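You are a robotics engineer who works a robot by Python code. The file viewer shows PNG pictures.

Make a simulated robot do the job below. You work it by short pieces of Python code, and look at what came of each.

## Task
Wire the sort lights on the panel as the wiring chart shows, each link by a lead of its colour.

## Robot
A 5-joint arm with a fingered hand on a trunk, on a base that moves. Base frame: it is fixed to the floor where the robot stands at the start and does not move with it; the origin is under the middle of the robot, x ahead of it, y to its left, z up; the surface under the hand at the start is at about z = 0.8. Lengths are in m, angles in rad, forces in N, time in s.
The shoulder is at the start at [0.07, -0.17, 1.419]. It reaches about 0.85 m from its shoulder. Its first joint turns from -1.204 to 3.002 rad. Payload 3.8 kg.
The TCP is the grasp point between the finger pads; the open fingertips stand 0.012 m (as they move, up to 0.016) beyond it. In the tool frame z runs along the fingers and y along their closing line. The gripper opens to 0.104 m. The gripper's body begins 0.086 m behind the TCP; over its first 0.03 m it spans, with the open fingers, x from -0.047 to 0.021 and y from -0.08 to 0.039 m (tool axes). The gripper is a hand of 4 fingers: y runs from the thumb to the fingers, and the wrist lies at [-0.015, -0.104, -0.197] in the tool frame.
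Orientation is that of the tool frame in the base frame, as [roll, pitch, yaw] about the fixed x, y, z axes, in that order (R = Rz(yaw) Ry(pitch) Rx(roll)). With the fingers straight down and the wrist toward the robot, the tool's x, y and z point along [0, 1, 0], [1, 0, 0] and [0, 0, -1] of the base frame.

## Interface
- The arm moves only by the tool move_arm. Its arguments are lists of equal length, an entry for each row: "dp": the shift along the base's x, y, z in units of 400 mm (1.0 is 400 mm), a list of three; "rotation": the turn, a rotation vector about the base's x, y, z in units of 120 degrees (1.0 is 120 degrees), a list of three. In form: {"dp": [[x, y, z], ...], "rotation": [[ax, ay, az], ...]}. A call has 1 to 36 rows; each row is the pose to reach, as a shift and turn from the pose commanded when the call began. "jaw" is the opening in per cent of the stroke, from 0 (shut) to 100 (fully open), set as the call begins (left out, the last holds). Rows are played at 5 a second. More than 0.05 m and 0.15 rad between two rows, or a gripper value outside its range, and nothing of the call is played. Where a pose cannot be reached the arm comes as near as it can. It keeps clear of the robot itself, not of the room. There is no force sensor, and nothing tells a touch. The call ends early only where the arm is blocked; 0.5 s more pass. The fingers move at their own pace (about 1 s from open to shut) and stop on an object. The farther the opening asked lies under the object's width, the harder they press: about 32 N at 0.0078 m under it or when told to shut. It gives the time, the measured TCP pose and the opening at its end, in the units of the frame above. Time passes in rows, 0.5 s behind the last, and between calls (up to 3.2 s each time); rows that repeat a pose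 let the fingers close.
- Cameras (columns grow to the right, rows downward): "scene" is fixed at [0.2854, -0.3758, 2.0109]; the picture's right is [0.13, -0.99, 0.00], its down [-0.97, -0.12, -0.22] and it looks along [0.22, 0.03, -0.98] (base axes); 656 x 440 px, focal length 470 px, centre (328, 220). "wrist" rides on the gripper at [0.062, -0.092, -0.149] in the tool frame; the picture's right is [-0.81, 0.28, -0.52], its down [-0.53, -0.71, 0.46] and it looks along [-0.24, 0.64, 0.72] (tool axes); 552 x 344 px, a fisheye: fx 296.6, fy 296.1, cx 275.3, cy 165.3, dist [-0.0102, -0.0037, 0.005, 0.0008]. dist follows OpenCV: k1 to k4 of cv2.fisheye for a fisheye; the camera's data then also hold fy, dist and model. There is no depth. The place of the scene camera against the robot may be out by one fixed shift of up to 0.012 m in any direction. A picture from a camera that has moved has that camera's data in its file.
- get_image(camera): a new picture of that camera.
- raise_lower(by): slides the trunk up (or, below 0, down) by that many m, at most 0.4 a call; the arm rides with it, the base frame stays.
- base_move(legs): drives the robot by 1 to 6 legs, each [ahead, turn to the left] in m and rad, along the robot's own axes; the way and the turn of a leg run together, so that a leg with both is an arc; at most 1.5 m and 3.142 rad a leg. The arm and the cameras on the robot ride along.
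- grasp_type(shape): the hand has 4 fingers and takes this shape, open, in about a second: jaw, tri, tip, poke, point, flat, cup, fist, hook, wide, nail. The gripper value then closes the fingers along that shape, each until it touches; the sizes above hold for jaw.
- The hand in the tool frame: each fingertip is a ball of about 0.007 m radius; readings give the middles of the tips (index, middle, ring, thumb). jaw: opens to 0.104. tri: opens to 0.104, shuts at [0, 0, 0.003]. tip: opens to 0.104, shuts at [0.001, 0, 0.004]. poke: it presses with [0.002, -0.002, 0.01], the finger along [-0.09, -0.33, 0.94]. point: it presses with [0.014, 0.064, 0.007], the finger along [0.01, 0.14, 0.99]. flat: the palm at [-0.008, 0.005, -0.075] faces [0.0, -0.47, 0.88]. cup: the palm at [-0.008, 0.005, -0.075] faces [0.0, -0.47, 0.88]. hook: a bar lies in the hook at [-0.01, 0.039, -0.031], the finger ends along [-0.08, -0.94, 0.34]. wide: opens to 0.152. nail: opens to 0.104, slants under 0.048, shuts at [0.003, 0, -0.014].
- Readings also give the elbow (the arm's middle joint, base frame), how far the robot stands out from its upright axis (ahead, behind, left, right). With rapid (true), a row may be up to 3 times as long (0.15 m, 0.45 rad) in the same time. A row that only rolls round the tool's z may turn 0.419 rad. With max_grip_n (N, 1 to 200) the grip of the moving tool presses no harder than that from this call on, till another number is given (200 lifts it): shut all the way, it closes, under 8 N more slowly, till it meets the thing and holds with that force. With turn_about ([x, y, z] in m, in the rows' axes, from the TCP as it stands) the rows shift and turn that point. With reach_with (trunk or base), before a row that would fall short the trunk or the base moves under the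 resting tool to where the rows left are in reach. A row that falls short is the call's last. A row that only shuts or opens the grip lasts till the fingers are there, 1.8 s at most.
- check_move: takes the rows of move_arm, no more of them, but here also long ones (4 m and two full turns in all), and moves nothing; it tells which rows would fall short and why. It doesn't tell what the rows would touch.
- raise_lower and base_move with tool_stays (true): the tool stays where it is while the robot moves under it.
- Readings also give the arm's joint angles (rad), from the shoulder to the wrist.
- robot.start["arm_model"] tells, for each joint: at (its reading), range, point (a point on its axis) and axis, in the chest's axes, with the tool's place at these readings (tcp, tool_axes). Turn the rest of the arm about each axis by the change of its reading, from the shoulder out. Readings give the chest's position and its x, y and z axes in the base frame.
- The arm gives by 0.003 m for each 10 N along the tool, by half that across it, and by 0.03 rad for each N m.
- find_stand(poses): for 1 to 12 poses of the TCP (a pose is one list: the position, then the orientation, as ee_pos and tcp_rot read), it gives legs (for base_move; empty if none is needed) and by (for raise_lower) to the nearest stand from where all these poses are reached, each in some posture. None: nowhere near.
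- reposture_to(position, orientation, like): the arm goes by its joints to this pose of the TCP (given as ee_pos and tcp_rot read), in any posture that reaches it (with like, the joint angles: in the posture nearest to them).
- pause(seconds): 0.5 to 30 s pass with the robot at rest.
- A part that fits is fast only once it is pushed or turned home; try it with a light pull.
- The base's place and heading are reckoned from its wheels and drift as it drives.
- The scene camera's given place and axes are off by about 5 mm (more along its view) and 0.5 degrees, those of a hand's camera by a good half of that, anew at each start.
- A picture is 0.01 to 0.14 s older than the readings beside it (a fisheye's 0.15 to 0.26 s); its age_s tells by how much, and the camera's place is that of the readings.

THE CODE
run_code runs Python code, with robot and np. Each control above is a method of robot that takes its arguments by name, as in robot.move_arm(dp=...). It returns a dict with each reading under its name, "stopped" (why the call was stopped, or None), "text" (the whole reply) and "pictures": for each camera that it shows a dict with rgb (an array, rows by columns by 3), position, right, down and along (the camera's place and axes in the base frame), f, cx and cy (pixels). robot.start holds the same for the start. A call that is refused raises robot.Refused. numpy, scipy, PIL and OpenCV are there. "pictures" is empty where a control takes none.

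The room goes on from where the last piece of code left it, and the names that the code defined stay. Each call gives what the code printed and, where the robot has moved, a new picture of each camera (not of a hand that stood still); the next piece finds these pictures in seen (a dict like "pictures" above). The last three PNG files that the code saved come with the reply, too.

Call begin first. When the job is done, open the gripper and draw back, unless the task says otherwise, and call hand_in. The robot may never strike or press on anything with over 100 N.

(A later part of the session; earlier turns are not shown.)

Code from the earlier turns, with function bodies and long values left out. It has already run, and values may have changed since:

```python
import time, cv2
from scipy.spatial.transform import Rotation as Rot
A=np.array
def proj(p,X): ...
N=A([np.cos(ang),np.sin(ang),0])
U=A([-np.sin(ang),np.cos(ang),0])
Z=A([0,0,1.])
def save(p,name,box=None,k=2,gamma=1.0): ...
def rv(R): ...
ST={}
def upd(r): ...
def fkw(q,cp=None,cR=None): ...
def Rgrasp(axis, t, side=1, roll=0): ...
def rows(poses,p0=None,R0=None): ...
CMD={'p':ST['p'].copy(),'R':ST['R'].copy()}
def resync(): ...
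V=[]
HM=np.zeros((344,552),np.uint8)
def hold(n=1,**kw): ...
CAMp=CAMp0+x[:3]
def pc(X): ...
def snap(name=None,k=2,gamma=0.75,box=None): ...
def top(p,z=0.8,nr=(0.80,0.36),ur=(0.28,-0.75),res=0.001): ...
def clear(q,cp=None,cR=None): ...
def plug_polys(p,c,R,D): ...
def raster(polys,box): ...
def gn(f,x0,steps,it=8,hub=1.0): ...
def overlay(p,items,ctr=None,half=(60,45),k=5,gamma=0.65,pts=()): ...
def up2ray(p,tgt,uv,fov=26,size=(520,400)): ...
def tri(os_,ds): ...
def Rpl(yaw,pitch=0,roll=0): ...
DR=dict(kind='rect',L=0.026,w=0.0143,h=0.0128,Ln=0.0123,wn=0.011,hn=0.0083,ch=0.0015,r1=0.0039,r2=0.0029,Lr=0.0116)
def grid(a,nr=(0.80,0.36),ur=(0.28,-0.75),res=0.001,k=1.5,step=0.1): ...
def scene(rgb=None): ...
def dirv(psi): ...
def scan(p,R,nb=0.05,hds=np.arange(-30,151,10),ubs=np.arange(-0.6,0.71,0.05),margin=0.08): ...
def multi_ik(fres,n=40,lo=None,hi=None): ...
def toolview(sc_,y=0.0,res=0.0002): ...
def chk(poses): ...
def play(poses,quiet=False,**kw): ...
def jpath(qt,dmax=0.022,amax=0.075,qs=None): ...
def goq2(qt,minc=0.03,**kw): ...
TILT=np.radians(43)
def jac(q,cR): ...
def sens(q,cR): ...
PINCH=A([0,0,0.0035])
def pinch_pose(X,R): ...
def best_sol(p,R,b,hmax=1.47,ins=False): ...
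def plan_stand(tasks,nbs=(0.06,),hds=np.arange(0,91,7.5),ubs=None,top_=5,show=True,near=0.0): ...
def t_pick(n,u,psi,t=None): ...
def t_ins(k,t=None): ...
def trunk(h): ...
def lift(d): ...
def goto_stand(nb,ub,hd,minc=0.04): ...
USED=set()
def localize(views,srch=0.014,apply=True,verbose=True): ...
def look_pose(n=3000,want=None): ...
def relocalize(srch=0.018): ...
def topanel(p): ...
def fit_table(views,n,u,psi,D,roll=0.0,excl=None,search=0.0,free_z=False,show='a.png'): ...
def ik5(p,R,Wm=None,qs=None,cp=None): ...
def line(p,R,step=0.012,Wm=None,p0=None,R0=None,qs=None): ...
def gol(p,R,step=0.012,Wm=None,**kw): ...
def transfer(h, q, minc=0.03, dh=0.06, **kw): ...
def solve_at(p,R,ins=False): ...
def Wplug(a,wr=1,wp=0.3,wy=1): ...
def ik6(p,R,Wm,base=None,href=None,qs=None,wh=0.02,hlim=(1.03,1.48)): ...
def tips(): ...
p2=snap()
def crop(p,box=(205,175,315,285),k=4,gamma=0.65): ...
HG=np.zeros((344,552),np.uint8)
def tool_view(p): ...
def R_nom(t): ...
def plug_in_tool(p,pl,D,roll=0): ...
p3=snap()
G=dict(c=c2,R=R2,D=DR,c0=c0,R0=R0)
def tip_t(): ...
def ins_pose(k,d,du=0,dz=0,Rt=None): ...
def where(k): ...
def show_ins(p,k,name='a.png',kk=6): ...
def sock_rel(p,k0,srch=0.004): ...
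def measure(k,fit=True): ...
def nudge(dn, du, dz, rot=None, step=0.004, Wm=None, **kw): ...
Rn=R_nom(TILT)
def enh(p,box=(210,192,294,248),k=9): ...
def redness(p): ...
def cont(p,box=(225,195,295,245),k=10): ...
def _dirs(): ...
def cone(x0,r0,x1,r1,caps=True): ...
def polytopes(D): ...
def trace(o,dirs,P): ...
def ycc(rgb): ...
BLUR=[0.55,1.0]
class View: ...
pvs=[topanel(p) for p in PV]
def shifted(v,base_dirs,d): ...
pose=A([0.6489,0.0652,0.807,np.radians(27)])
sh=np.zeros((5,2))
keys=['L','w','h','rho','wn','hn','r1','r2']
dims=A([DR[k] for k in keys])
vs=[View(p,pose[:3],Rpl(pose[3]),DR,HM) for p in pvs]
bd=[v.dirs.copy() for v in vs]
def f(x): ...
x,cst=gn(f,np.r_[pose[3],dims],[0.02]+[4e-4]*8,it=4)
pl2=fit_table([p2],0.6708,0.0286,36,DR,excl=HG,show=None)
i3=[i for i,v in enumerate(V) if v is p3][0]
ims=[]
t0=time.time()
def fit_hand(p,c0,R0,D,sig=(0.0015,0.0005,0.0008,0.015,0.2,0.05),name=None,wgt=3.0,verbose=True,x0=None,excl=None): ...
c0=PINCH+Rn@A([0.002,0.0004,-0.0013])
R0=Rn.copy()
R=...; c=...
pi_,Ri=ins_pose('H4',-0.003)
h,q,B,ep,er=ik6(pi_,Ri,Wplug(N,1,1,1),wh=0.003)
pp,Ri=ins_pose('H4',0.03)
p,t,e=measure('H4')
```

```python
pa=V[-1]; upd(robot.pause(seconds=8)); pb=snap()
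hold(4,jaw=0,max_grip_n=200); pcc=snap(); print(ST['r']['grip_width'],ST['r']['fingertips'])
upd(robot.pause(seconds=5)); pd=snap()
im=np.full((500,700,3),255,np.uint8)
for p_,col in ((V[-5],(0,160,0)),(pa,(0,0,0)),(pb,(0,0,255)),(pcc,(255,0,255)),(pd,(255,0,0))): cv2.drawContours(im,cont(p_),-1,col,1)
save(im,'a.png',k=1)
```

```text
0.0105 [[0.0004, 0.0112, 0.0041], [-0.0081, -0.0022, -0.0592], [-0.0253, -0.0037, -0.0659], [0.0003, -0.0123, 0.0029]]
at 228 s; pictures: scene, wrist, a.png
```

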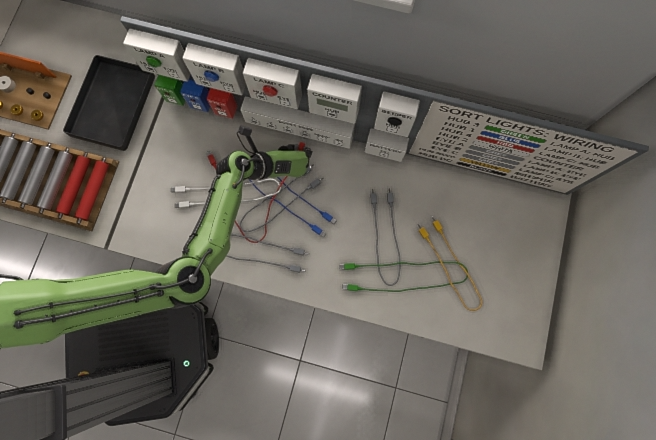

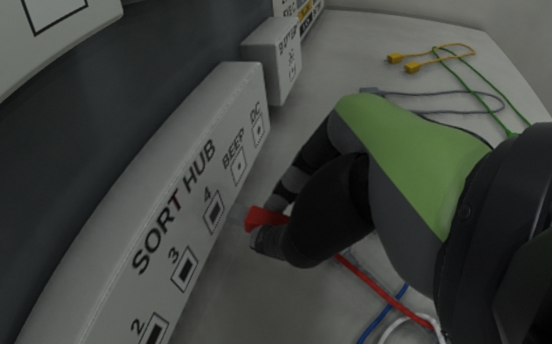

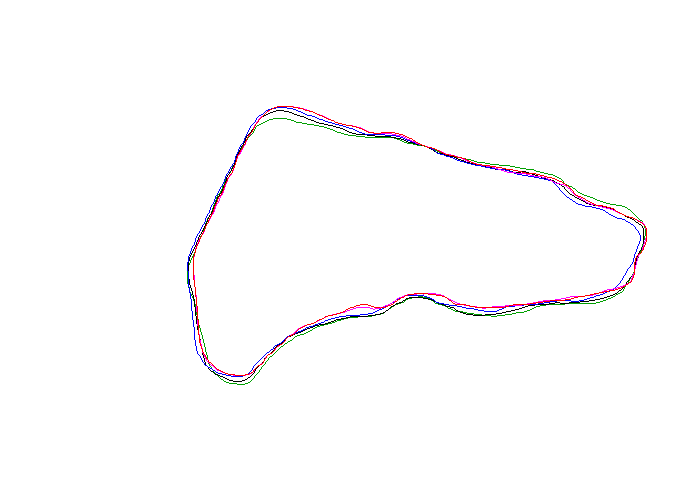

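```python
def lag(): e=ST['p']-CMD['p']; return np.round([e@N*1e3,e@U*1e3,e[2]*1e3],1)
def tipnow(k,p=None):
    p=snap() if p is None else p; X=sock_rel(p,k); t=p['tp']+p['tR']@tip_t()-X; return A([t@N,t@U,t[2]]),p
p,t,e=measure('H4'); nudge(-0.004-t[0],-t[1],-t[2],-e*0.6); t,p=tipnow('H4'); print(t*1e3,lag()); ims=[enh(p,k=6)]
nudge(0.003,-t[1]*0.7,-t[2]*0.7); t,p=tipnow('H4'); print(t*1e3,lag()); ims.append(enh(p,k=6))
nudge(0.003,0,0,step=0.0015); t,p=tipnow('H4'); print(t*1e3,lag()); ims.append(enh(p,k=6))
save(np.hstack(ims),'a.png',k=1)
```

```text
seen ['H3', 'H4', 'HB', 'HDC'] shift [ 0.2 -0.3 -0.4]
in hand: centre [ 1.8  0.4 -1.1] roll,pitch,yaw [ -0.1 -10.4  -2.3] tip [26.8 -0.6  3.5] cost 0.28
 tip to socket mm (n,u,z) [-12.2  -1.2   2.2] angles [-1.7 -6.2 -1.7]
 seen ['H3', 'H4'] shift [1.6 0.3 0.2]
[-3.8942  1.1665  1.761 ] [0.  1.5 0.2]
 seen ['H3', 'H4', 'HDC'] shift [ 0.6  0.5 -0.5]
[-1.3738 -0.288  -0.2563] [-1.5  1.3 -1.2]
 seen ['H3', 'H4', 'HDC'] shift [ 1.3 -1.2  0.5]
[ 2.2754 -0.3497  0.0522] [-0.1 -0.6  0.1]
at 232 s; pictures: scene, wrist, a.png
```

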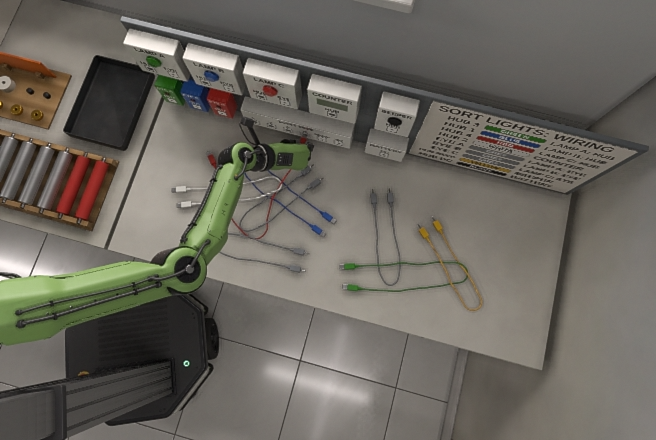

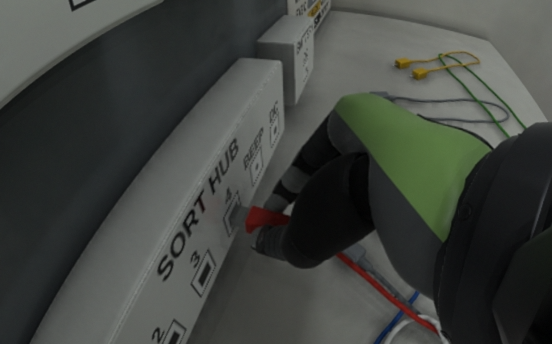

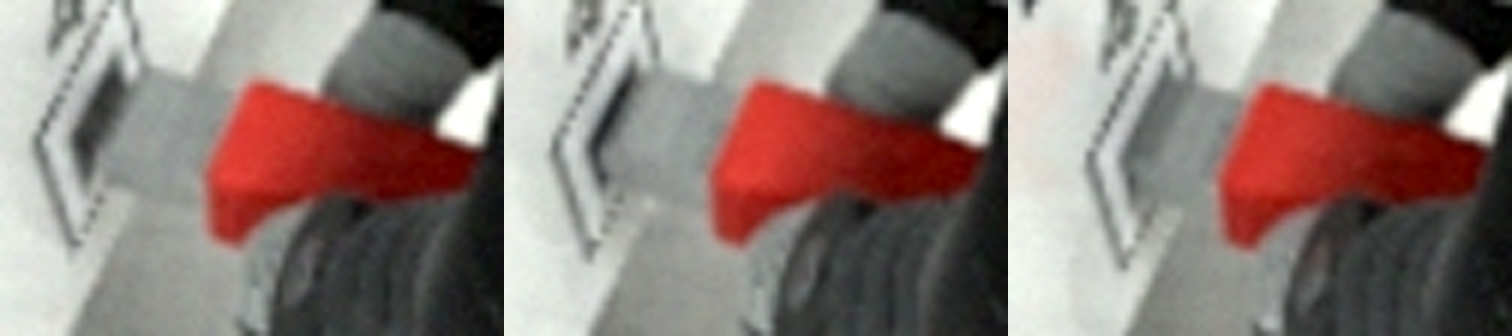

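```python
USED.add('H4'); ims=[]
for i in range(3):
    nudge(0.003,0,0,step=0.0015); t,p=tipnow('H4'); l=lag(); print(t*1e3,l,ST['r']['fingertips'][0],ST['r']['fingertips'][3]); ims.append(enh(p,k=6))
    if l[0]<-3.2: break
save(np.hstack(ims),'a.png',k=1)
```

```text
seen ['H3', 'HDC'] shift [ 1.1 -0.2  0.3]
[3.778  0.1465 0.141 ] [-1.8  1.1  0. ] [0.0004, 0.0112, 0.0041] [0.0009, -0.0123, 0.0026]
 seen ['H3', 'HDC'] shift [ 0.8 -0.3 -0.1]
[ 6.7366 -0.3686  0.3531] [-2.1  0.4 -0.1] [0.0004, 0.0112, 0.0041] [-0.0001, -0.011, 0.0015]
no socket seen
[ 9.8495 -1.893   0.0657] [-2.9 -0.7 -0.3] [0.0004, 0.0112, 0.0041] [-0.0001, -0.011, 0.0015]
at 235 s; pictures: scene, wrist, a.png
```

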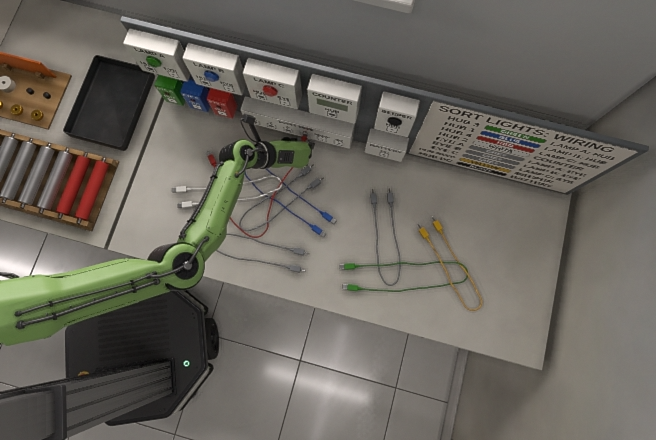

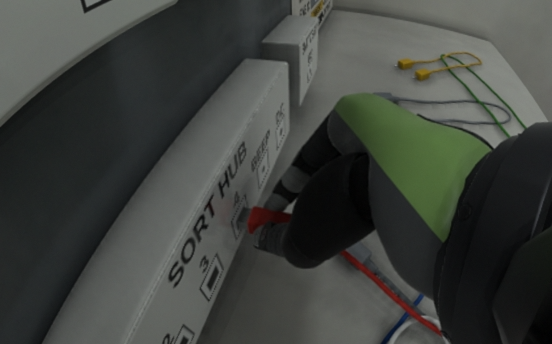

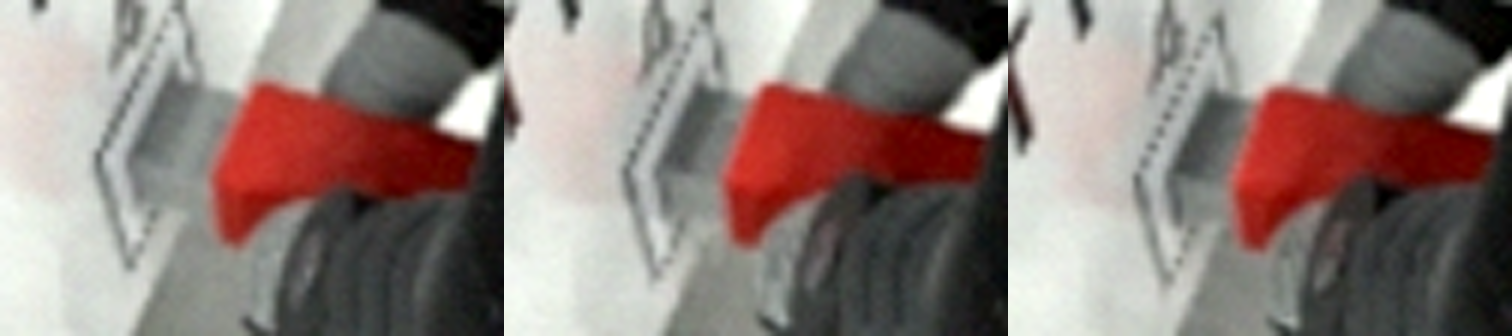

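```python
ims=[]
for dn,du in ((0.001,0.002),(0.002,0.0005)):
    nudge(dn,du,0,step=0.001); p=snap(); l=lag(); print(where('H4'),l,ST['r']['grip_width'],ST['r']['fingertips'][0],ST['r']['fingertips'][3]); ims.append(enh(p,box=(215,190,299,256),k=8))
    if l[0]<-4.5: break
save(np.hstack(ims),'a.png',k=1)
```

```text
(array([ 8. , -0.1, -0.1]), array([-1.8, -2.9, -1.1])) [-5.7 -1.  -0.5] 0.0084 [0.0006, 0.0121, 0.0034] [0.001, -0.0112, 0.0021]
at 237 s; pictures: scene, wrist, a.png
```

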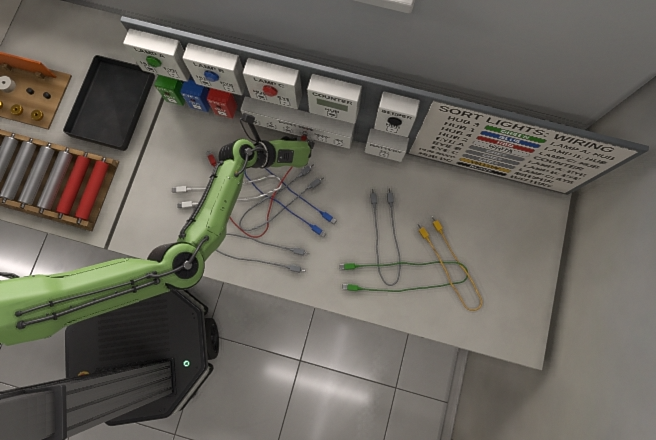

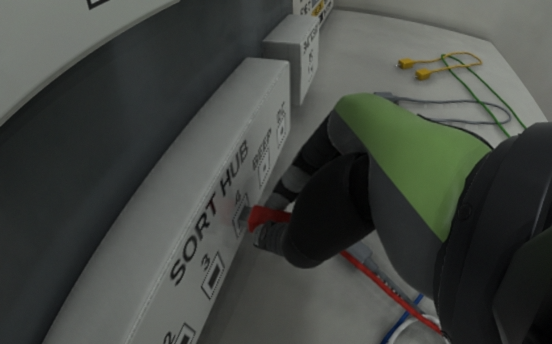

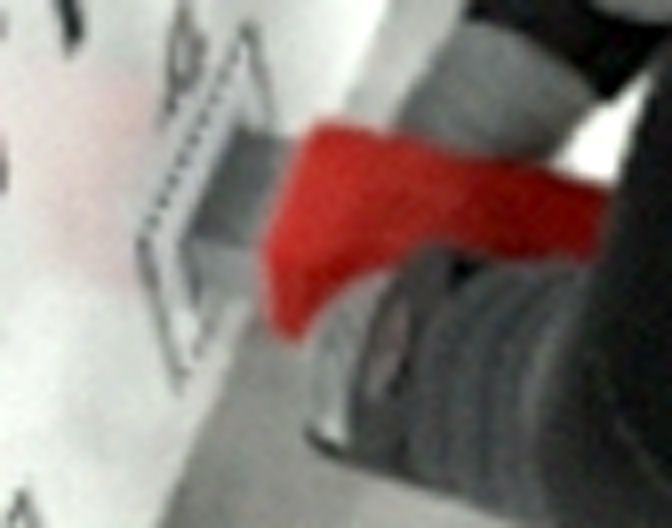

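```python
ims=[]
for dn,du,dz in ((-0.0025,0,0),(0,0,-0.0015),(0,0,-0.0015)):
    nudge(dn,du,dz,step=0.001); p=snap(); l=lag(); print(where('H4'),l,ST['r']['grip_width'],ST['r']['fingertips'][0],ST['r']['fingertips'][3]); ims.append(enh(p,box=(215,190,299,256),k=6))
save(np.hstack(ims),'a.png',k=1)
```

```text
(array([7.7, 0.3, 0.3]), array([-1.9, -3. , -1.1])) [-3.6 -0.5 -0.2] 0.0084 [0.0006, 0.0121, 0.0034] [0.0018, -0.0118, 0.0015]
(array([8.3, 0.5, 0.1]), array([-1.8, -3.1, -1.1])) [-2.9 -0.3  1.1] 0.0084 [0.0006, 0.0121, 0.0034] [0.0018, -0.0118, 0.0015]
(array([ 8.6,  0.3, -0.3]), array([-1.7, -3.2, -1.3])) [-2.6 -0.5  2.2] 0.0085 [0.0006, 0.0121, 0.0034] [0.0018, -0.0118, 0.0015]
at 239 s; pictures: scene, wrist, a.png
```

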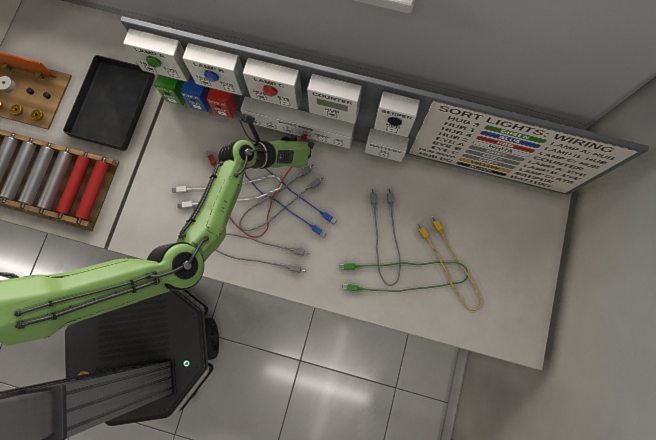

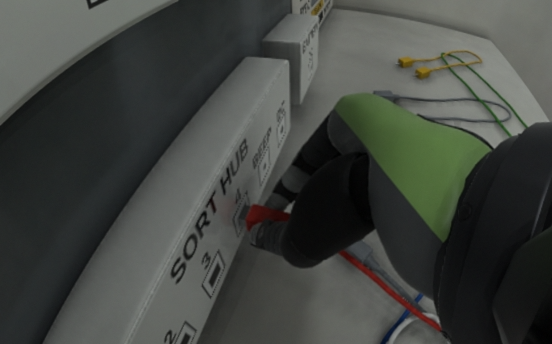

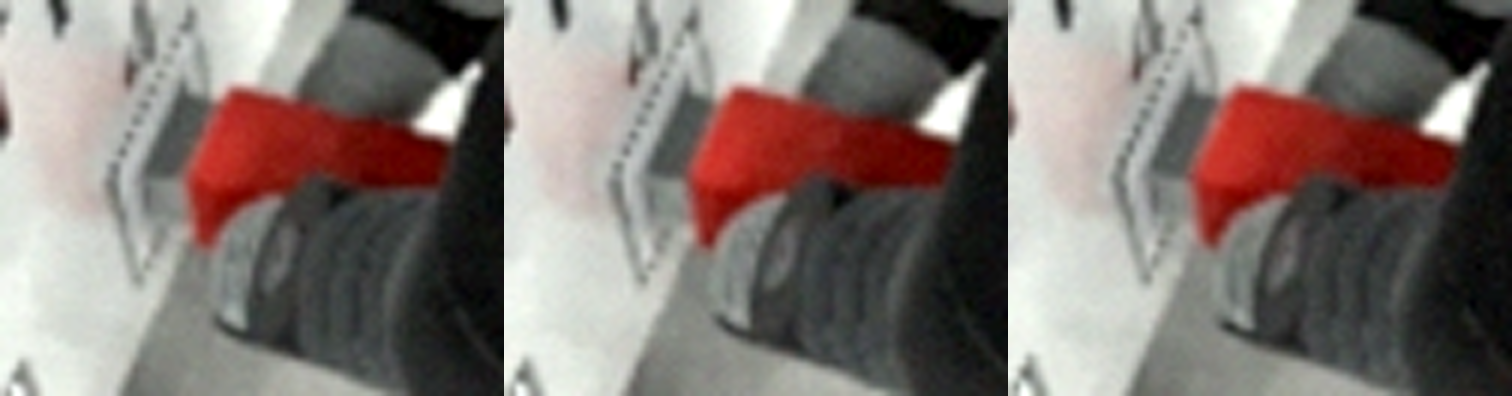

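```python
ims=[]
for dn,du,dz in ((0,0,0.003),(0,0,0.0015),(0,0,0.0015)):
    nudge(dn,du,dz,step=0.001); p=snap(); l=lag(); print(where('H4'),l,ST['r']['grip_width'],ST['r']['fingertips'][0],ST['r']['fingertips'][3]); ims.append(enh(p,box=(215,190,299,256),k=6))
save(np.hstack(ims),'a.png',k=1); print(pc(p['position']))
```

```text
(array([8.7, 0.4, 0. ]), array([-1.8, -2.9, -1. ])) [-2.5 -0.5 -0.4] 0.0085 [0.0006, 0.0121, 0.0034] [0.0018, -0.0118, 0.0015]
(array([ 8.2,  0.8, -0.3]), array([-1.9, -3. , -0.9])) [-3.  -0.2 -2.1] 0.0085 [0.0006, 0.0121, 0.0034] [0.0018, -0.0118, 0.0015]
(array([8.5, 0.8, 1.3]), array([-2.1, -2.8, -0.9])) [-2.7 -0.2 -2. ] 0.0085 [0.0006, 0.0121, 0.0034] [0.0018, -0.0118, 0.0015]
[[ 0.7185 -0.056   1.0169]]
at 241 s; pictures: scene, wrist, a.png
```

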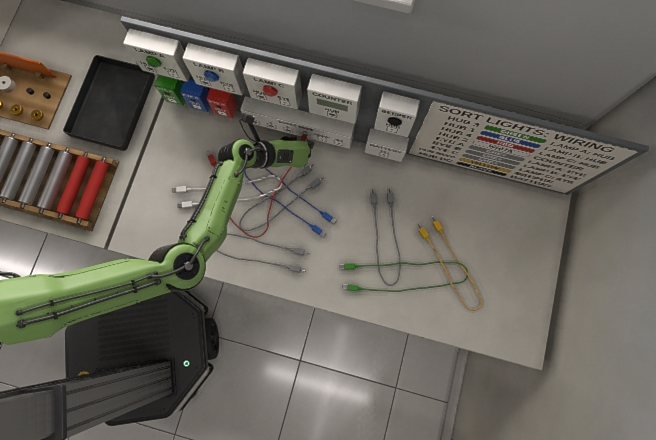

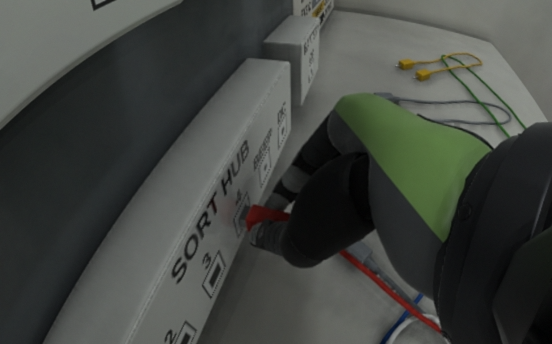

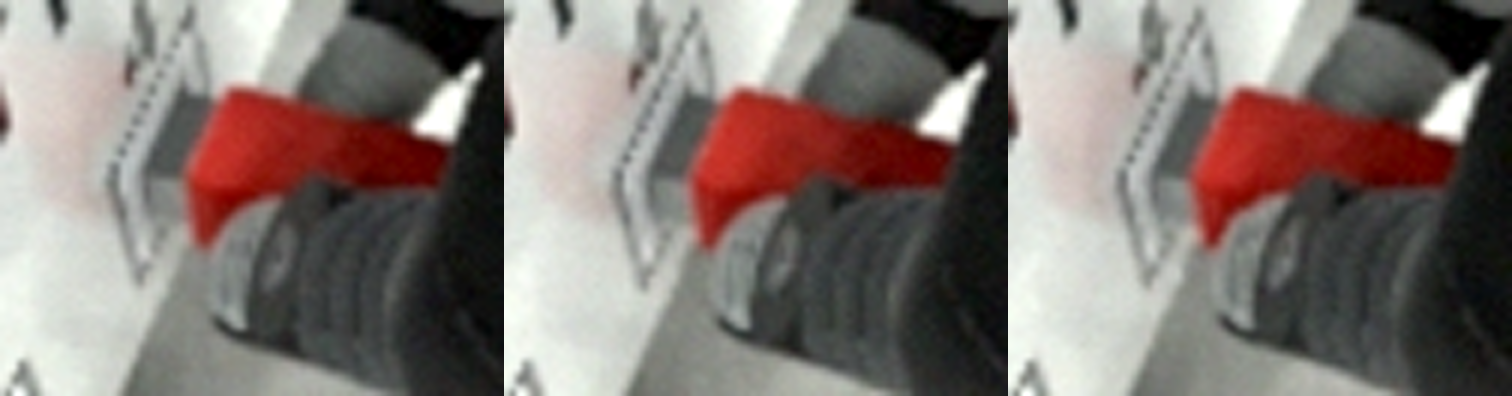

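```python
nudge(0,0,-0.003,step=0.001); ims=[]
for i in range(4):
    nudge(-0.0015,0,0,step=0.001); p=snap(); l=lag(); print(where('H4'),l,ST['r']['grip_width'],ST['r']['fingertips'][0],ST['r']['fingertips'][3]); ims.append(enh(p,box=(215,190,285,256),k=6))
save(np.hstack(ims),'a.png',k=1)
```

```text
(array([ 8.8,  1.3, -0. ]), array([-1.9, -3. , -0.9])) [-0.9  0.3 -0.4] 0.0085 [0.0006, 0.0121, 0.0034] [0.0026, -0.0109, 0.0025]
(array([8.5, 1.3, 0.1]), array([-2.2, -3.2, -0.9])) [ 0.2  0.3 -0.4] 0.0085 [0.0006, 0.0121, 0.0034] [0.0026, -0.0109, 0.0025]
(array([ 7.8,  0.7, -0. ]), array([-2.2, -3.2, -1. ])) [ 1.1 -0.3 -0.5] 0.0083 [0.0006, 0.0121, 0.0034] [0.0028, -0.012, 0.0032]
(array([7.3, 1.5, 0.2]), array([-2.2, -3.3, -0.9])) [ 2.1  0.4 -0.3] 0.0084 [0.0006, 0.0121, 0.0034] [0.0034, -0.0107, 0.002]
at 245 s; pictures: scene, wrist, a.png
```

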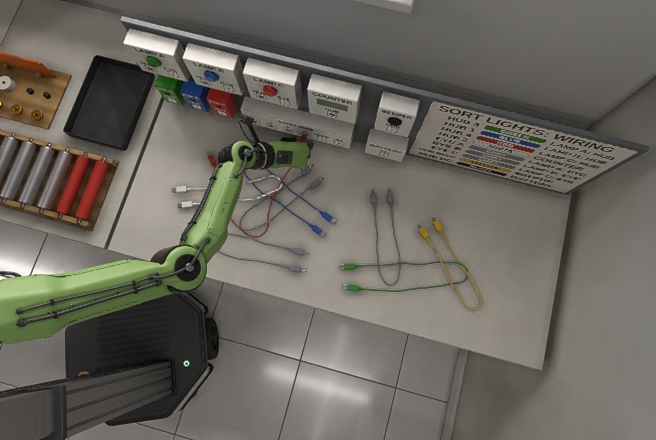

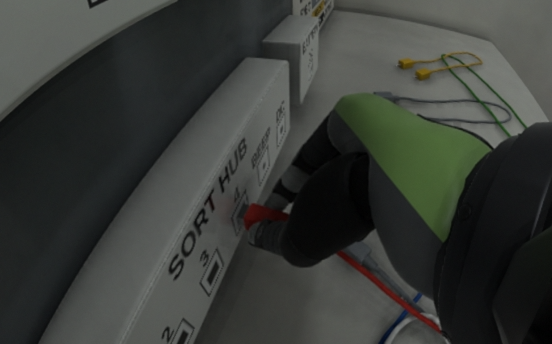

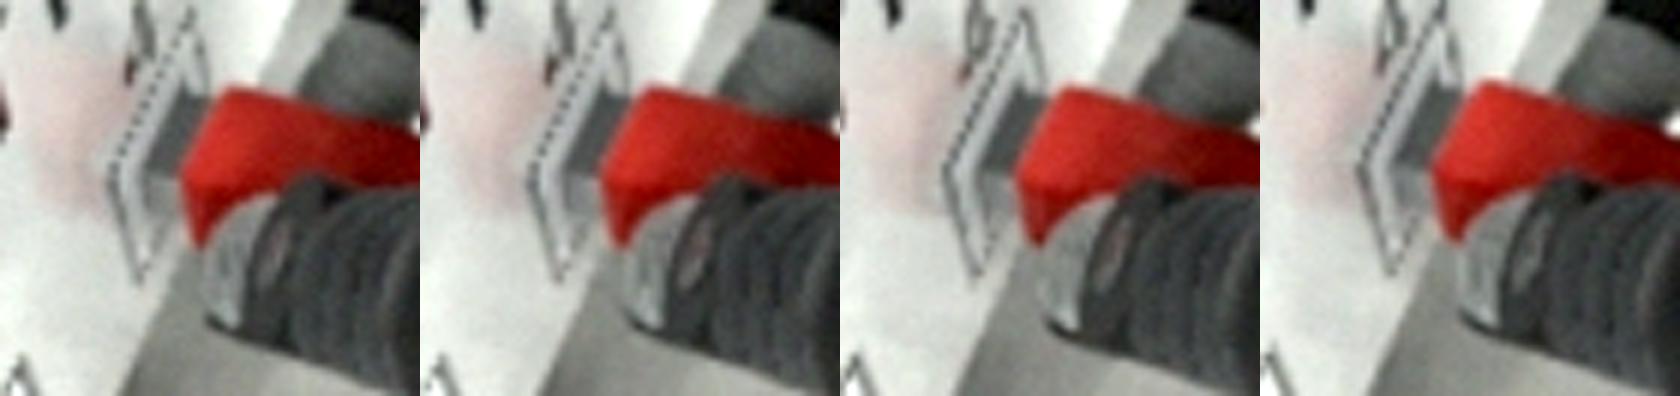

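```python
nudge(0.003,0,0,step=0.001); ims=[]; print(where('H4'),lag())
for i in range(4):
    w=where('H4')[0]; du=np.clip(0.0007+0.5*(1.2-w[1])*1e-3,-0.001,0.0015)
    nudge(0.002,du,0,step=0.001); p=snap(); l=lag(); print(where('H4'),l,ST['r']['grip_width'],ST['r']['fingertips'][0],ST['r']['fingertips'][3]); ims.append(enh(p,box=(215,190,285,256),k=6))
    if l[0]<-6: break
save(np.hstack(ims),'a.png',k=1)
```

```text
(array([7.8, 1.4, 0.3]), array([-2.1, -3.2, -0.9])) [-0.4  0.4 -0.2]
(array([9. , 1.1, 1.1]), array([-1.9, -3. , -0.9])) [-1.2 -0.6  0.7] 0.0087 [0.0006, 0.0121, 0.0034] [0.0019, -0.0109, 0.0019]
(array([8.8, 0.3, 0.6]), array([-1.7, -3. , -1.3])) [-3.4 -1.9  0.3] 0.0092 [0.0009, 0.0108, 0.0033] [0.0021, -0.0119, 0.0028]
(array([8.7, 1.5, 0.6]), array([-1.6, -2.8, -1.5])) [-5.5 -1.7  0.3] 0.0095 [0.0011, 0.0119, 0.003] [0.0017, -0.0107, 0.0025]
STOP? None err [-0.0072 -0.0009  0.0004] [-0.0037  0.0083 -0.0138] []
(array([9.1, 1.8, 0.7]), array([-1.6, -2.7, -1.5])) [0. 0. 0.] 0.0096 [0.0018, 0.0126, 0.0039] [0.0017, -0.0107, 0.0025]
at 249 s; pictures: scene, wrist, a.png
```

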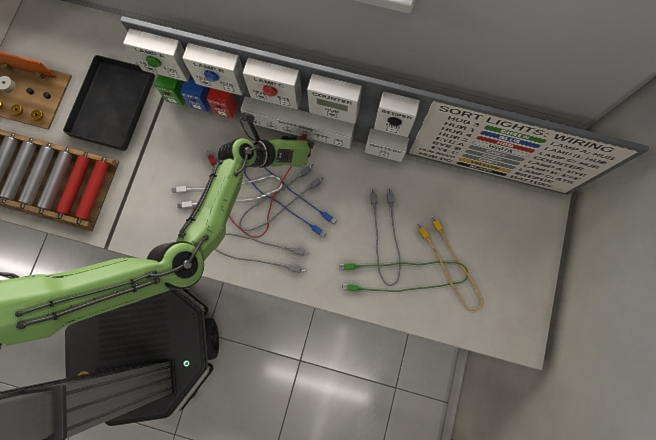

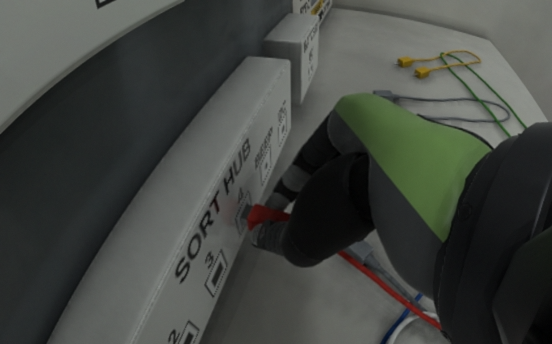

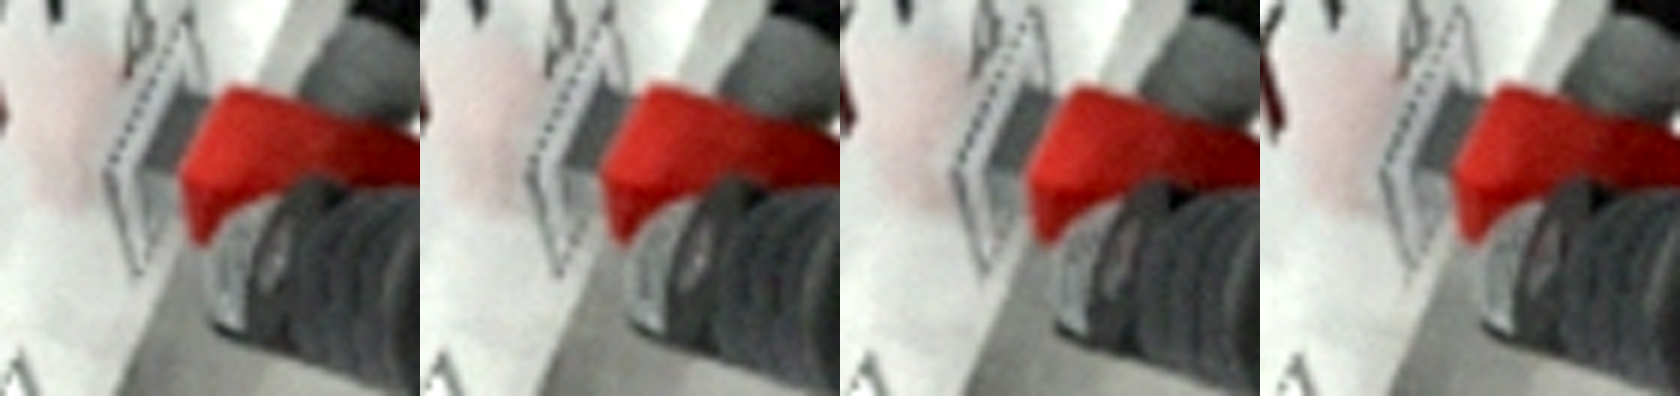

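```python
CMD['p']=ST['p']-A([-0.0072,-0.0009,0.0004]); CMD['R']=Rot.from_rotvec([0.0037,-0.0083,0.0138]).as_matrix()@ST['R']
def play(poses,quiet=False,tol=0.012,**kw):
    for i in range(0,len(poses),36):
        ch=poses[i:i+36]; dp,ro=rows(ch)
        r=upd(robot.move_arm(dp=dp,rotation=ro,**kw))
        CMD['p'],CMD['R']=ch[-1][0].copy(),ch[-1][1].copy()
        e=ST['p']-CMD['p']; er=rv(ST['R']@CMD['R'].T); short=[l for l in r['text'].split('\n') if 'reach' in l or 'block' in l]
        ST['err']=e
        if r['stopped'] or short or np.linalg.norm(e)>tol or np.linalg.norm(er)>0.06:
            print('STOP?',r['stopped'],'err',e,er,short); ST['why']='stopped' if r['stopped'] else 'short' if short else 'err'
            if ST['why']!='err': resync()
            return False
    return True
nudge(-0.006,-0.003,0,step=0.002); print(lag(),where('H4'))
hold(4,jaw=27); print(lag(),where('H4'),ST['r']['fingertips']); pa=snap()
gol(CMD['p']-0.022*N+0.012*Z,CMD['R'],step=0.006); pb=snap()
save(np.hstack([enh(pa,box=(205,185,305,265),k=7),enh(pb,box=(175,175,275,255),k=7)]),'a.png',k=1)
```

```text
[-1.8  0.8  0.5] (array([8.4, 1.7, 0.8]), array([-1.8, -3. , -1.2]))
[-1.2  0.8 -1.6] (array([ 9. ,  1.7, -1.2]), array([-1.8, -3.1, -1.3])) [[0.0008, 0.0222, 0.0036], [-0.0083, -0.0041, -0.0472], [-0.0249, -0.0071, -0.0546], [0.0002, -0.0219, 0.0025]]
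at 254 s; pictures: scene, wrist, a.png
```

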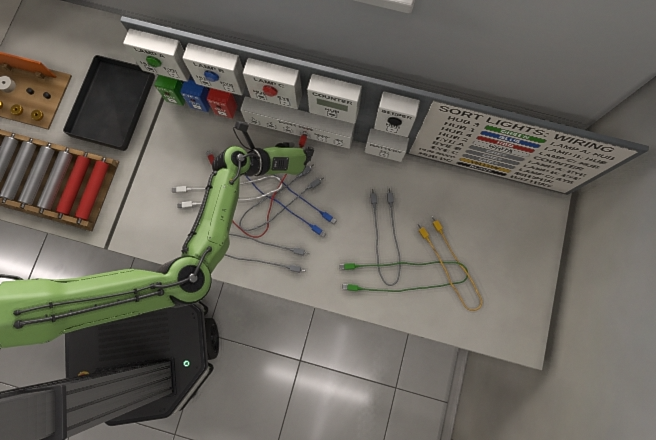

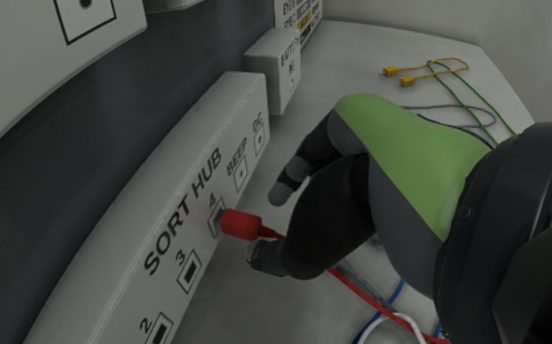

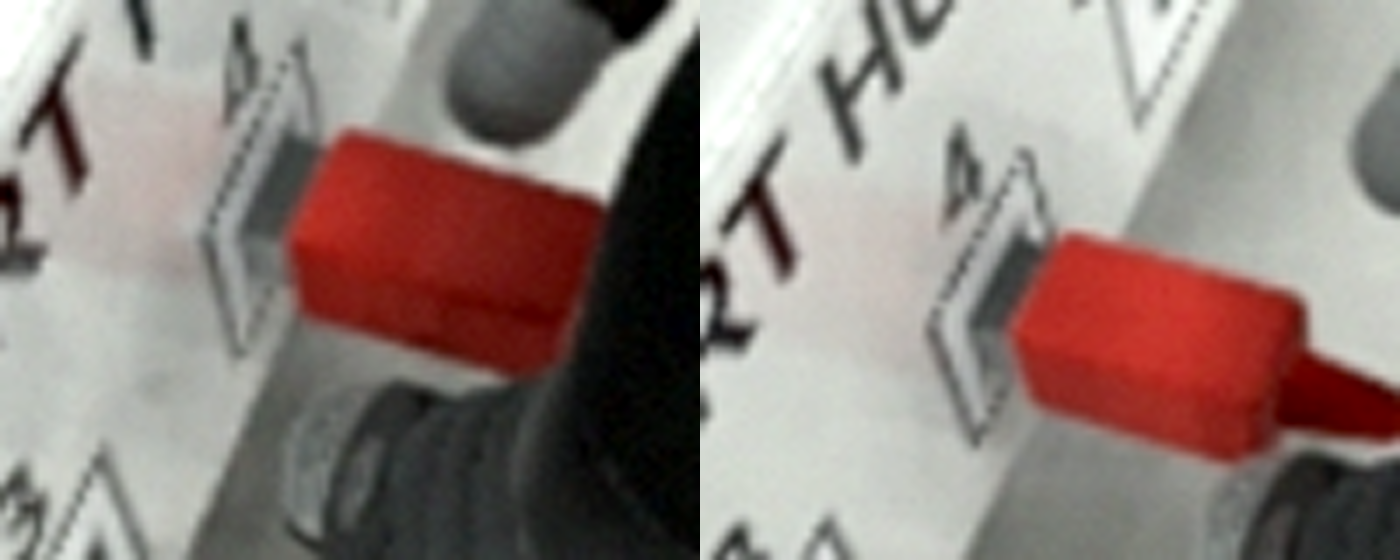

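```python
def thumb_mask(p):
    m=HM.copy(); return m
def fit_seated(p,k,D,gap=0.003,free=True,name=None,roll=0.0,X=None):
    X=sock_rel(p,k) if X is None else X; B=np.stack([N,U,Z],1); x=A([gap,0,0,0.0,0.0])
    def pose(x):
        R=B@Rot.from_rotvec([0,x[3],x[4]]).as_matrix()@Rpl(0,0,roll); return X+x[1]*U+x[2]*Z-R[:,0]*(x[0]+D['L']/2),R
    for rep in range(2):
        c,R=pose(x); ex=HM.copy()
        # leave out the nose and the socket's frame
        fr=A([X+a*0.014*U+b*0.013*Z for a in(-1,1) for b in(-1,1)]); m=np.zeros_like(ex); cv2.fillConvexPoly(m,np.round(cv2.convexHull(proj(p,np.vstack([fr,fr+0.012*N])).astype(np.float32))[:,0]).astype(np.int32),1)
        body=np.zeros_like(ex); cv2.fillConvexPoly(body,np.round([u for l,u in plug_polys(p,c,R,D) if l==1][0]).astype(np.int32),1); body=cv2.dilate(body,np.ones((5,5),np.uint8))
        ex[(m>0)&(body==0)]=1
        v=View(p,c,R,D,ex,pad=3)
        x,cst=gn(lambda x:np.r_[v.res(*pose(x),D,False),np.repeat(x[1:]/A([0.0004,0.0004,0.02,0.02]),100)*0.3],x,[4e-4,4e-4,4e-4,0.03,0.03])
    print(k,'gap mm',round(x[0]*1e3,1),'off',np.round(x[1:3]*1e3,1),'pitch,yaw',np.round(np.degrees(x[3:]),1),'cost',round(cst,2))
    if name: save(overlay(p,[(*pose(x),D)],half=(50,36),k=6),name,k=1)
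    return x,X
fit_seated(pa,'H4',DR); fit_seated(pb,'H4',DR,name='a.png')
```

```text
seen ['H3', 'HDC'] shift [ 0.3  0.  -0.8]
H4 gap mm 4.7 off [ 0.5 -0.4] pitch,yaw [-0.5 -1.1] cost 0.09
 seen ['H3', 'HDC'] shift [ 1.3 -1.2 -0.5]
H4 gap mm 4.5 off [ 0.4 -0.3] pitch,yaw [-0.5 -2.1] cost 0.11
at 254 s; pictures: a.png
```

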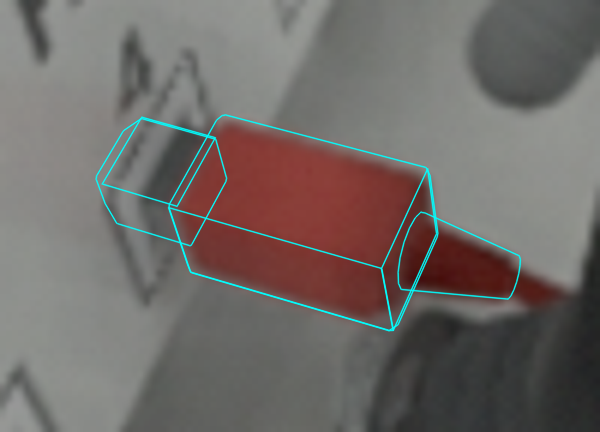

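```python
X4=sock_rel(pb,'H4'); Rg=Rgrasp(N,np.radians(40)); cbody=X4-N*(0.0046+DR['L']/2)
pg,_=pinch_pose(cbody-0.003*N,Rg); G.update(c=Rg.T@(cbody-pg),R=Rg.T@np.stack([N,U,Z],1))
gol(pg+0.012*Z,Rg,step=0.006,Wm=Wplug(N)); gol(pg,Rg,step=0.004,Wm=Wplug(N)); print(lag(),where('H4'))
w=where('H4')[0]; nudge(0,-w[1]*0.7e-3,-w[2]*0.7e-3); print(lag(),where('H4'))
p=snap(); ims=[enh(p,box=(205,190,285,256),k=5)]
hold(3,jaw=0,max_grip_n=200); p=snap(); ims.append(enh(p,box=(205,190,285,256),k=5)); w0=where('H4')[0]; print(lag(),w0,ST['r']['fingertips'])
for i in range(5):
    w=where('H4')[0]; du=np.clip(0.0008+0.4*(w0[1]-w[1])*1e-3,-0.001,0.0015)
    nudge(0.0022,du,0,step=0.0012); p=snap(); l=lag(); print(where('H4'),l,ST['r']['grip_width'],ST['r']['fingertips'][0],ST['r']['fingertips'][3]); ims.append(enh(p,box=(205,190,285,256),k=5))
    if l[0]<-9: break
while len(ims)<8: ims.append(ims[0]*0)
save(np.vstack([np.hstack(ims[:4]),np.hstack(ims[4:])]),'a.png',k=1)
```

```text
seen ['H3', 'HDC'] shift [ 1.3 -1.2 -0.5]
[-0.5 -0.  -2.5] (array([ 8.2, -1.2, -3.3]), array([ 0.2,  0.6, -0.1]))
[-1.6 -0.8 -0.9] (array([ 7.1, -1.2,  0.6]), array([ 0.2,  0.6, -0.2]))
[-1.6 -0.9 -1.2] [ 7.1 -1.3  0.2] [[0.0012, 0.0116, 0.0027], [-0.0092, -0.0032, -0.0516], [-0.0254, -0.0075, -0.0605], [0.0003, -0.0122, 0.002]]
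(array([ 7.6, -1.1,  0.6]), array([ 0.2,  0.8, -0.2])) [-3.3 -1.4 -0.8] 0.0101 [0.0012, 0.0116, 0.0027] [0.0003, -0.0122, 0.002]
(array([ 9.1, -1. , -0.8]), array([ 0.2,  0.8, -0.2])) [-4.  -2.  -2.3] 0.0102 [0.0012, 0.0116, 0.0027] [-0.0015, -0.011, 0.0019]
(array([ 8.7,  0.1, -0.9]), array([ 0.2,  1.1, -0.1])) [-6.6 -1.7 -2.2] 0.0107 [0.0016, 0.0119, 0.0036] [-0.0015, -0.011, 0.0019]
(array([11.5,  1. , -0.1]), array([ 0.3,  1.3, -0. ])) [-6.  -1.  -1.4] 0.0107 [0.0016, 0.0119, 0.0036] [-0.0015, -0.011, 0.0019]
(array([14.5,  0.7, -0.9]), array([ 0.6,  1.1, -0. ])) [-5.2 -1.2 -2.3] 0.0108 [0.0016, 0.0119, 0.0036] [-0.0015, -0.011, 0.0019]
at 262 s; pictures: scene, wrist, a.png
```

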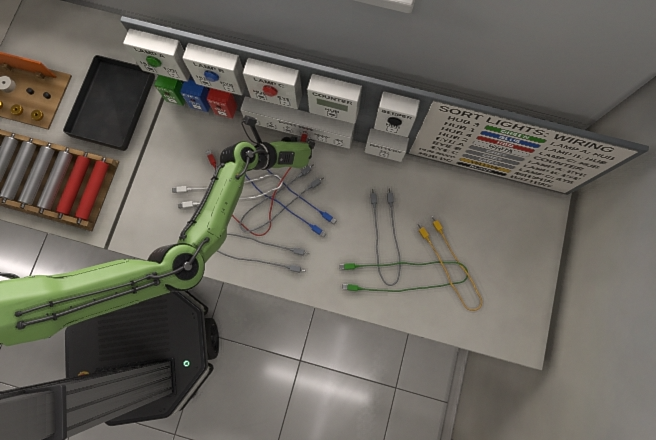

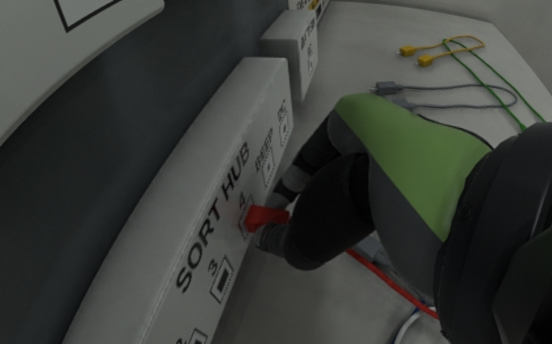

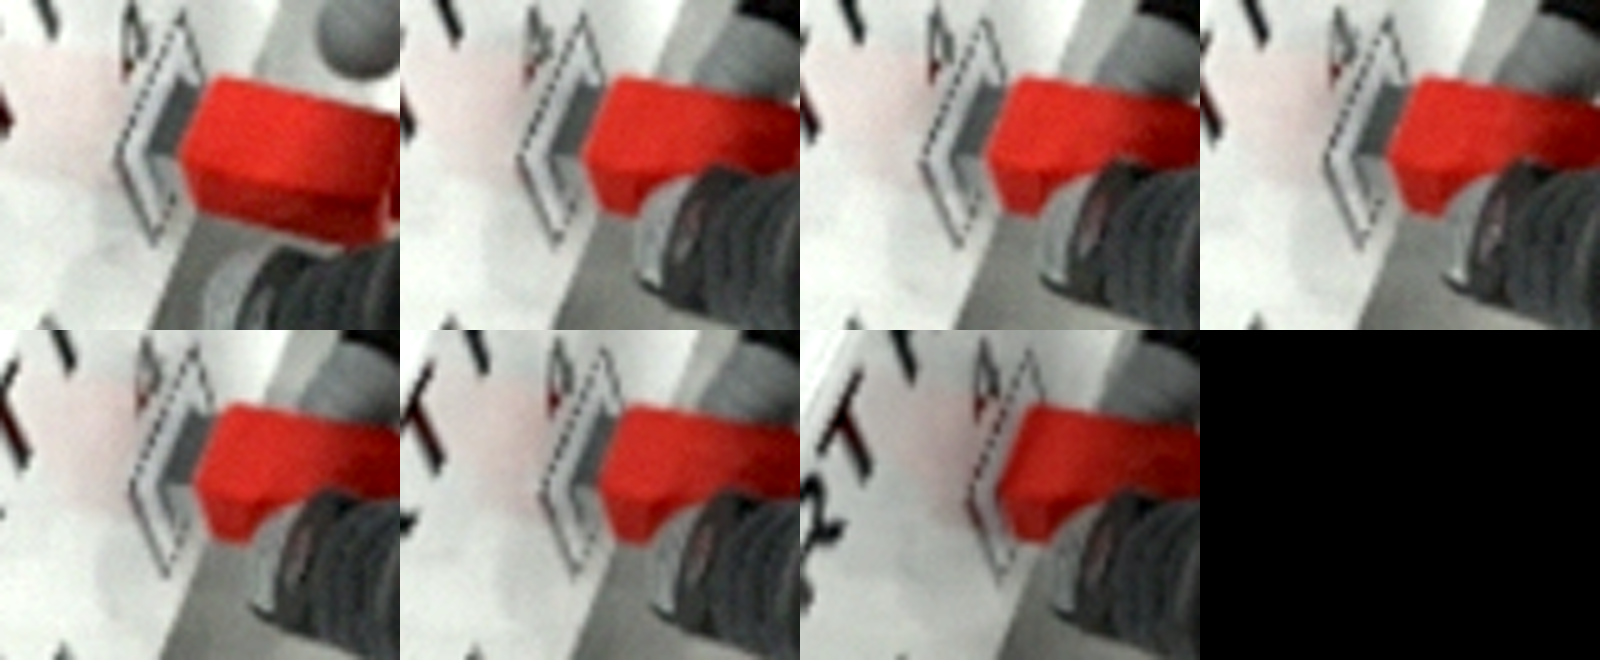

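```python
nudge(0.002,0.0007,0,step=0.001); print(where('H4'),lag())
l=lag(); nudge((l[0]+1.2)*1e-3,(l[1]+0.5)*1e-3,0,step=0.002); print(where('H4'),lag())
hold(4,jaw=27); pa=snap()
gol(CMD['p']-0.022*N+0.012*Z,CMD['R'],step=0.006); pb=snap()
fit_seated(pa,'H4',DR,gap=0.0005); fit_seated(pb,'H4',DR,gap=0.0005)
save(np.hstack([enh(pa,box=(205,185,305,265),k=6),enh(pb,box=(175,175,275,255),k=6)]),'a.png',k=1)
```

```text
(array([14.8,  0.8, -0.6]), array([ 0.6,  1.2, -0. ])) [-6.9 -1.7 -2. ]
(array([12.7,  0.4,  0. ]), array([ 0.3,  1.2, -0.1])) [-3.2 -1.  -1.3]
 seen ['H3', 'HDC'] shift [ 1.4 -0.7  0. ]
H4 gap mm -0.9 off [ 0.1 -0.1] pitch,yaw [-0.  -0.2] cost 0.1
 seen ['H3', 'HB', 'HDC'] shift [-0.2  0.   1. ]
H4 gap mm -0.2 off [ 0.2 -0.1] pitch,yaw [ 0.  -0.2] cost 0.09
at 268 s; pictures: scene, wrist, a.png
```

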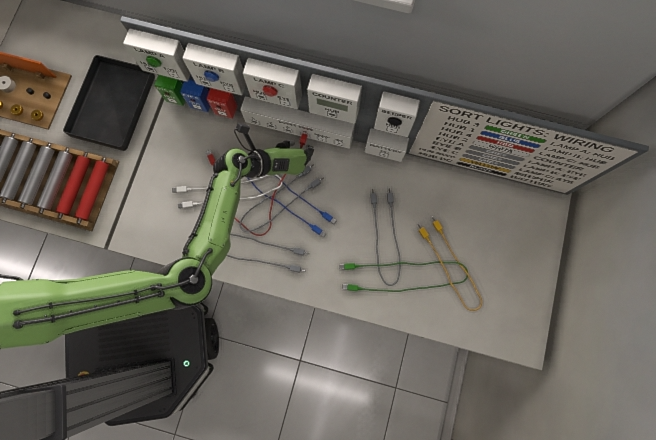

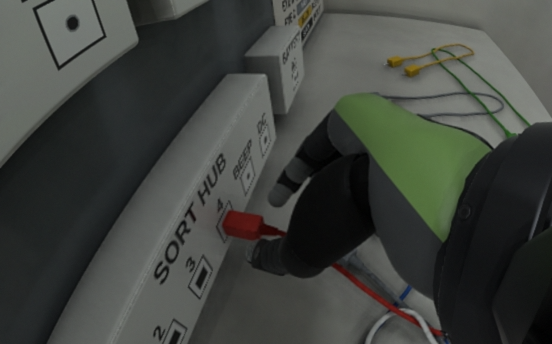

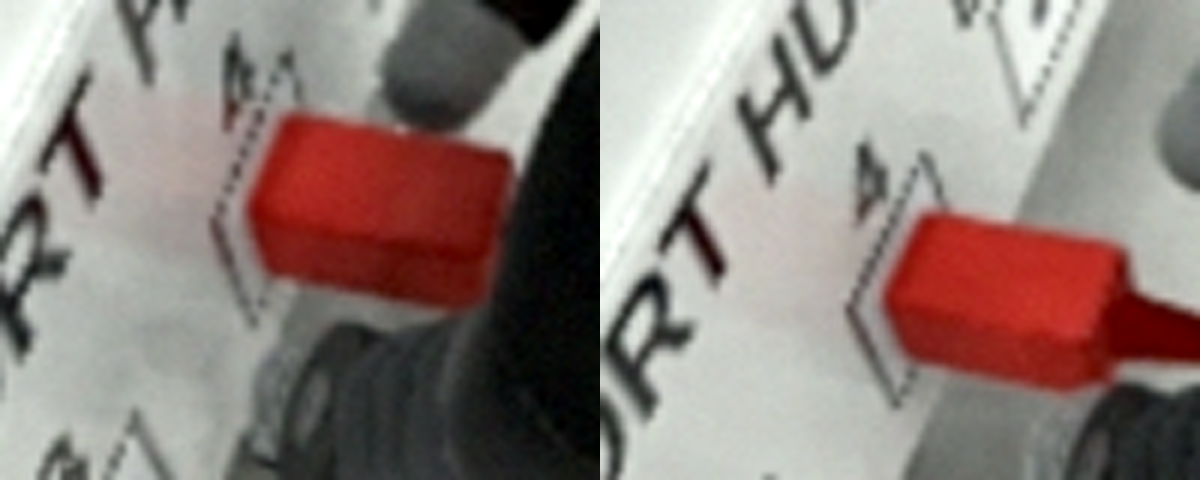

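```python
QP=A([-0.75,0.75,2.3,-0.3,2.4])
def park(h=1.42):
    ok=lift(0.05)
    ok=ok and gol(CMD['p']-0.04*N,CMD['R'],step=0.02,Wm=np.eye(3))
    ok=ok and trunk(max(h,ST['cp'][2])) and goq2(QP,minc=0.06); return ok
def tableview(name='a.png',nr=(0.80,0.35),ur=(0.30,-0.75),k=1.5):
    sc_=scene(); save(grid(top(sc_,z=0.807,nr=nr,ur=ur),nr=nr,ur=ur,k=k),name,k=1); return sc_
print(pc(fkw(QP)[0]),clear(QP))
print(park()); tableview();
```

```text
[[0.4741 0.2802 0.9604]] (np.float64(0.1094975331909177), np.float64(0.2505079540897087), np.float64(0.7139430883460822), np.float64(0.073474996065508))
True
at 278 s; pictures: scene, wrist, a.png
```

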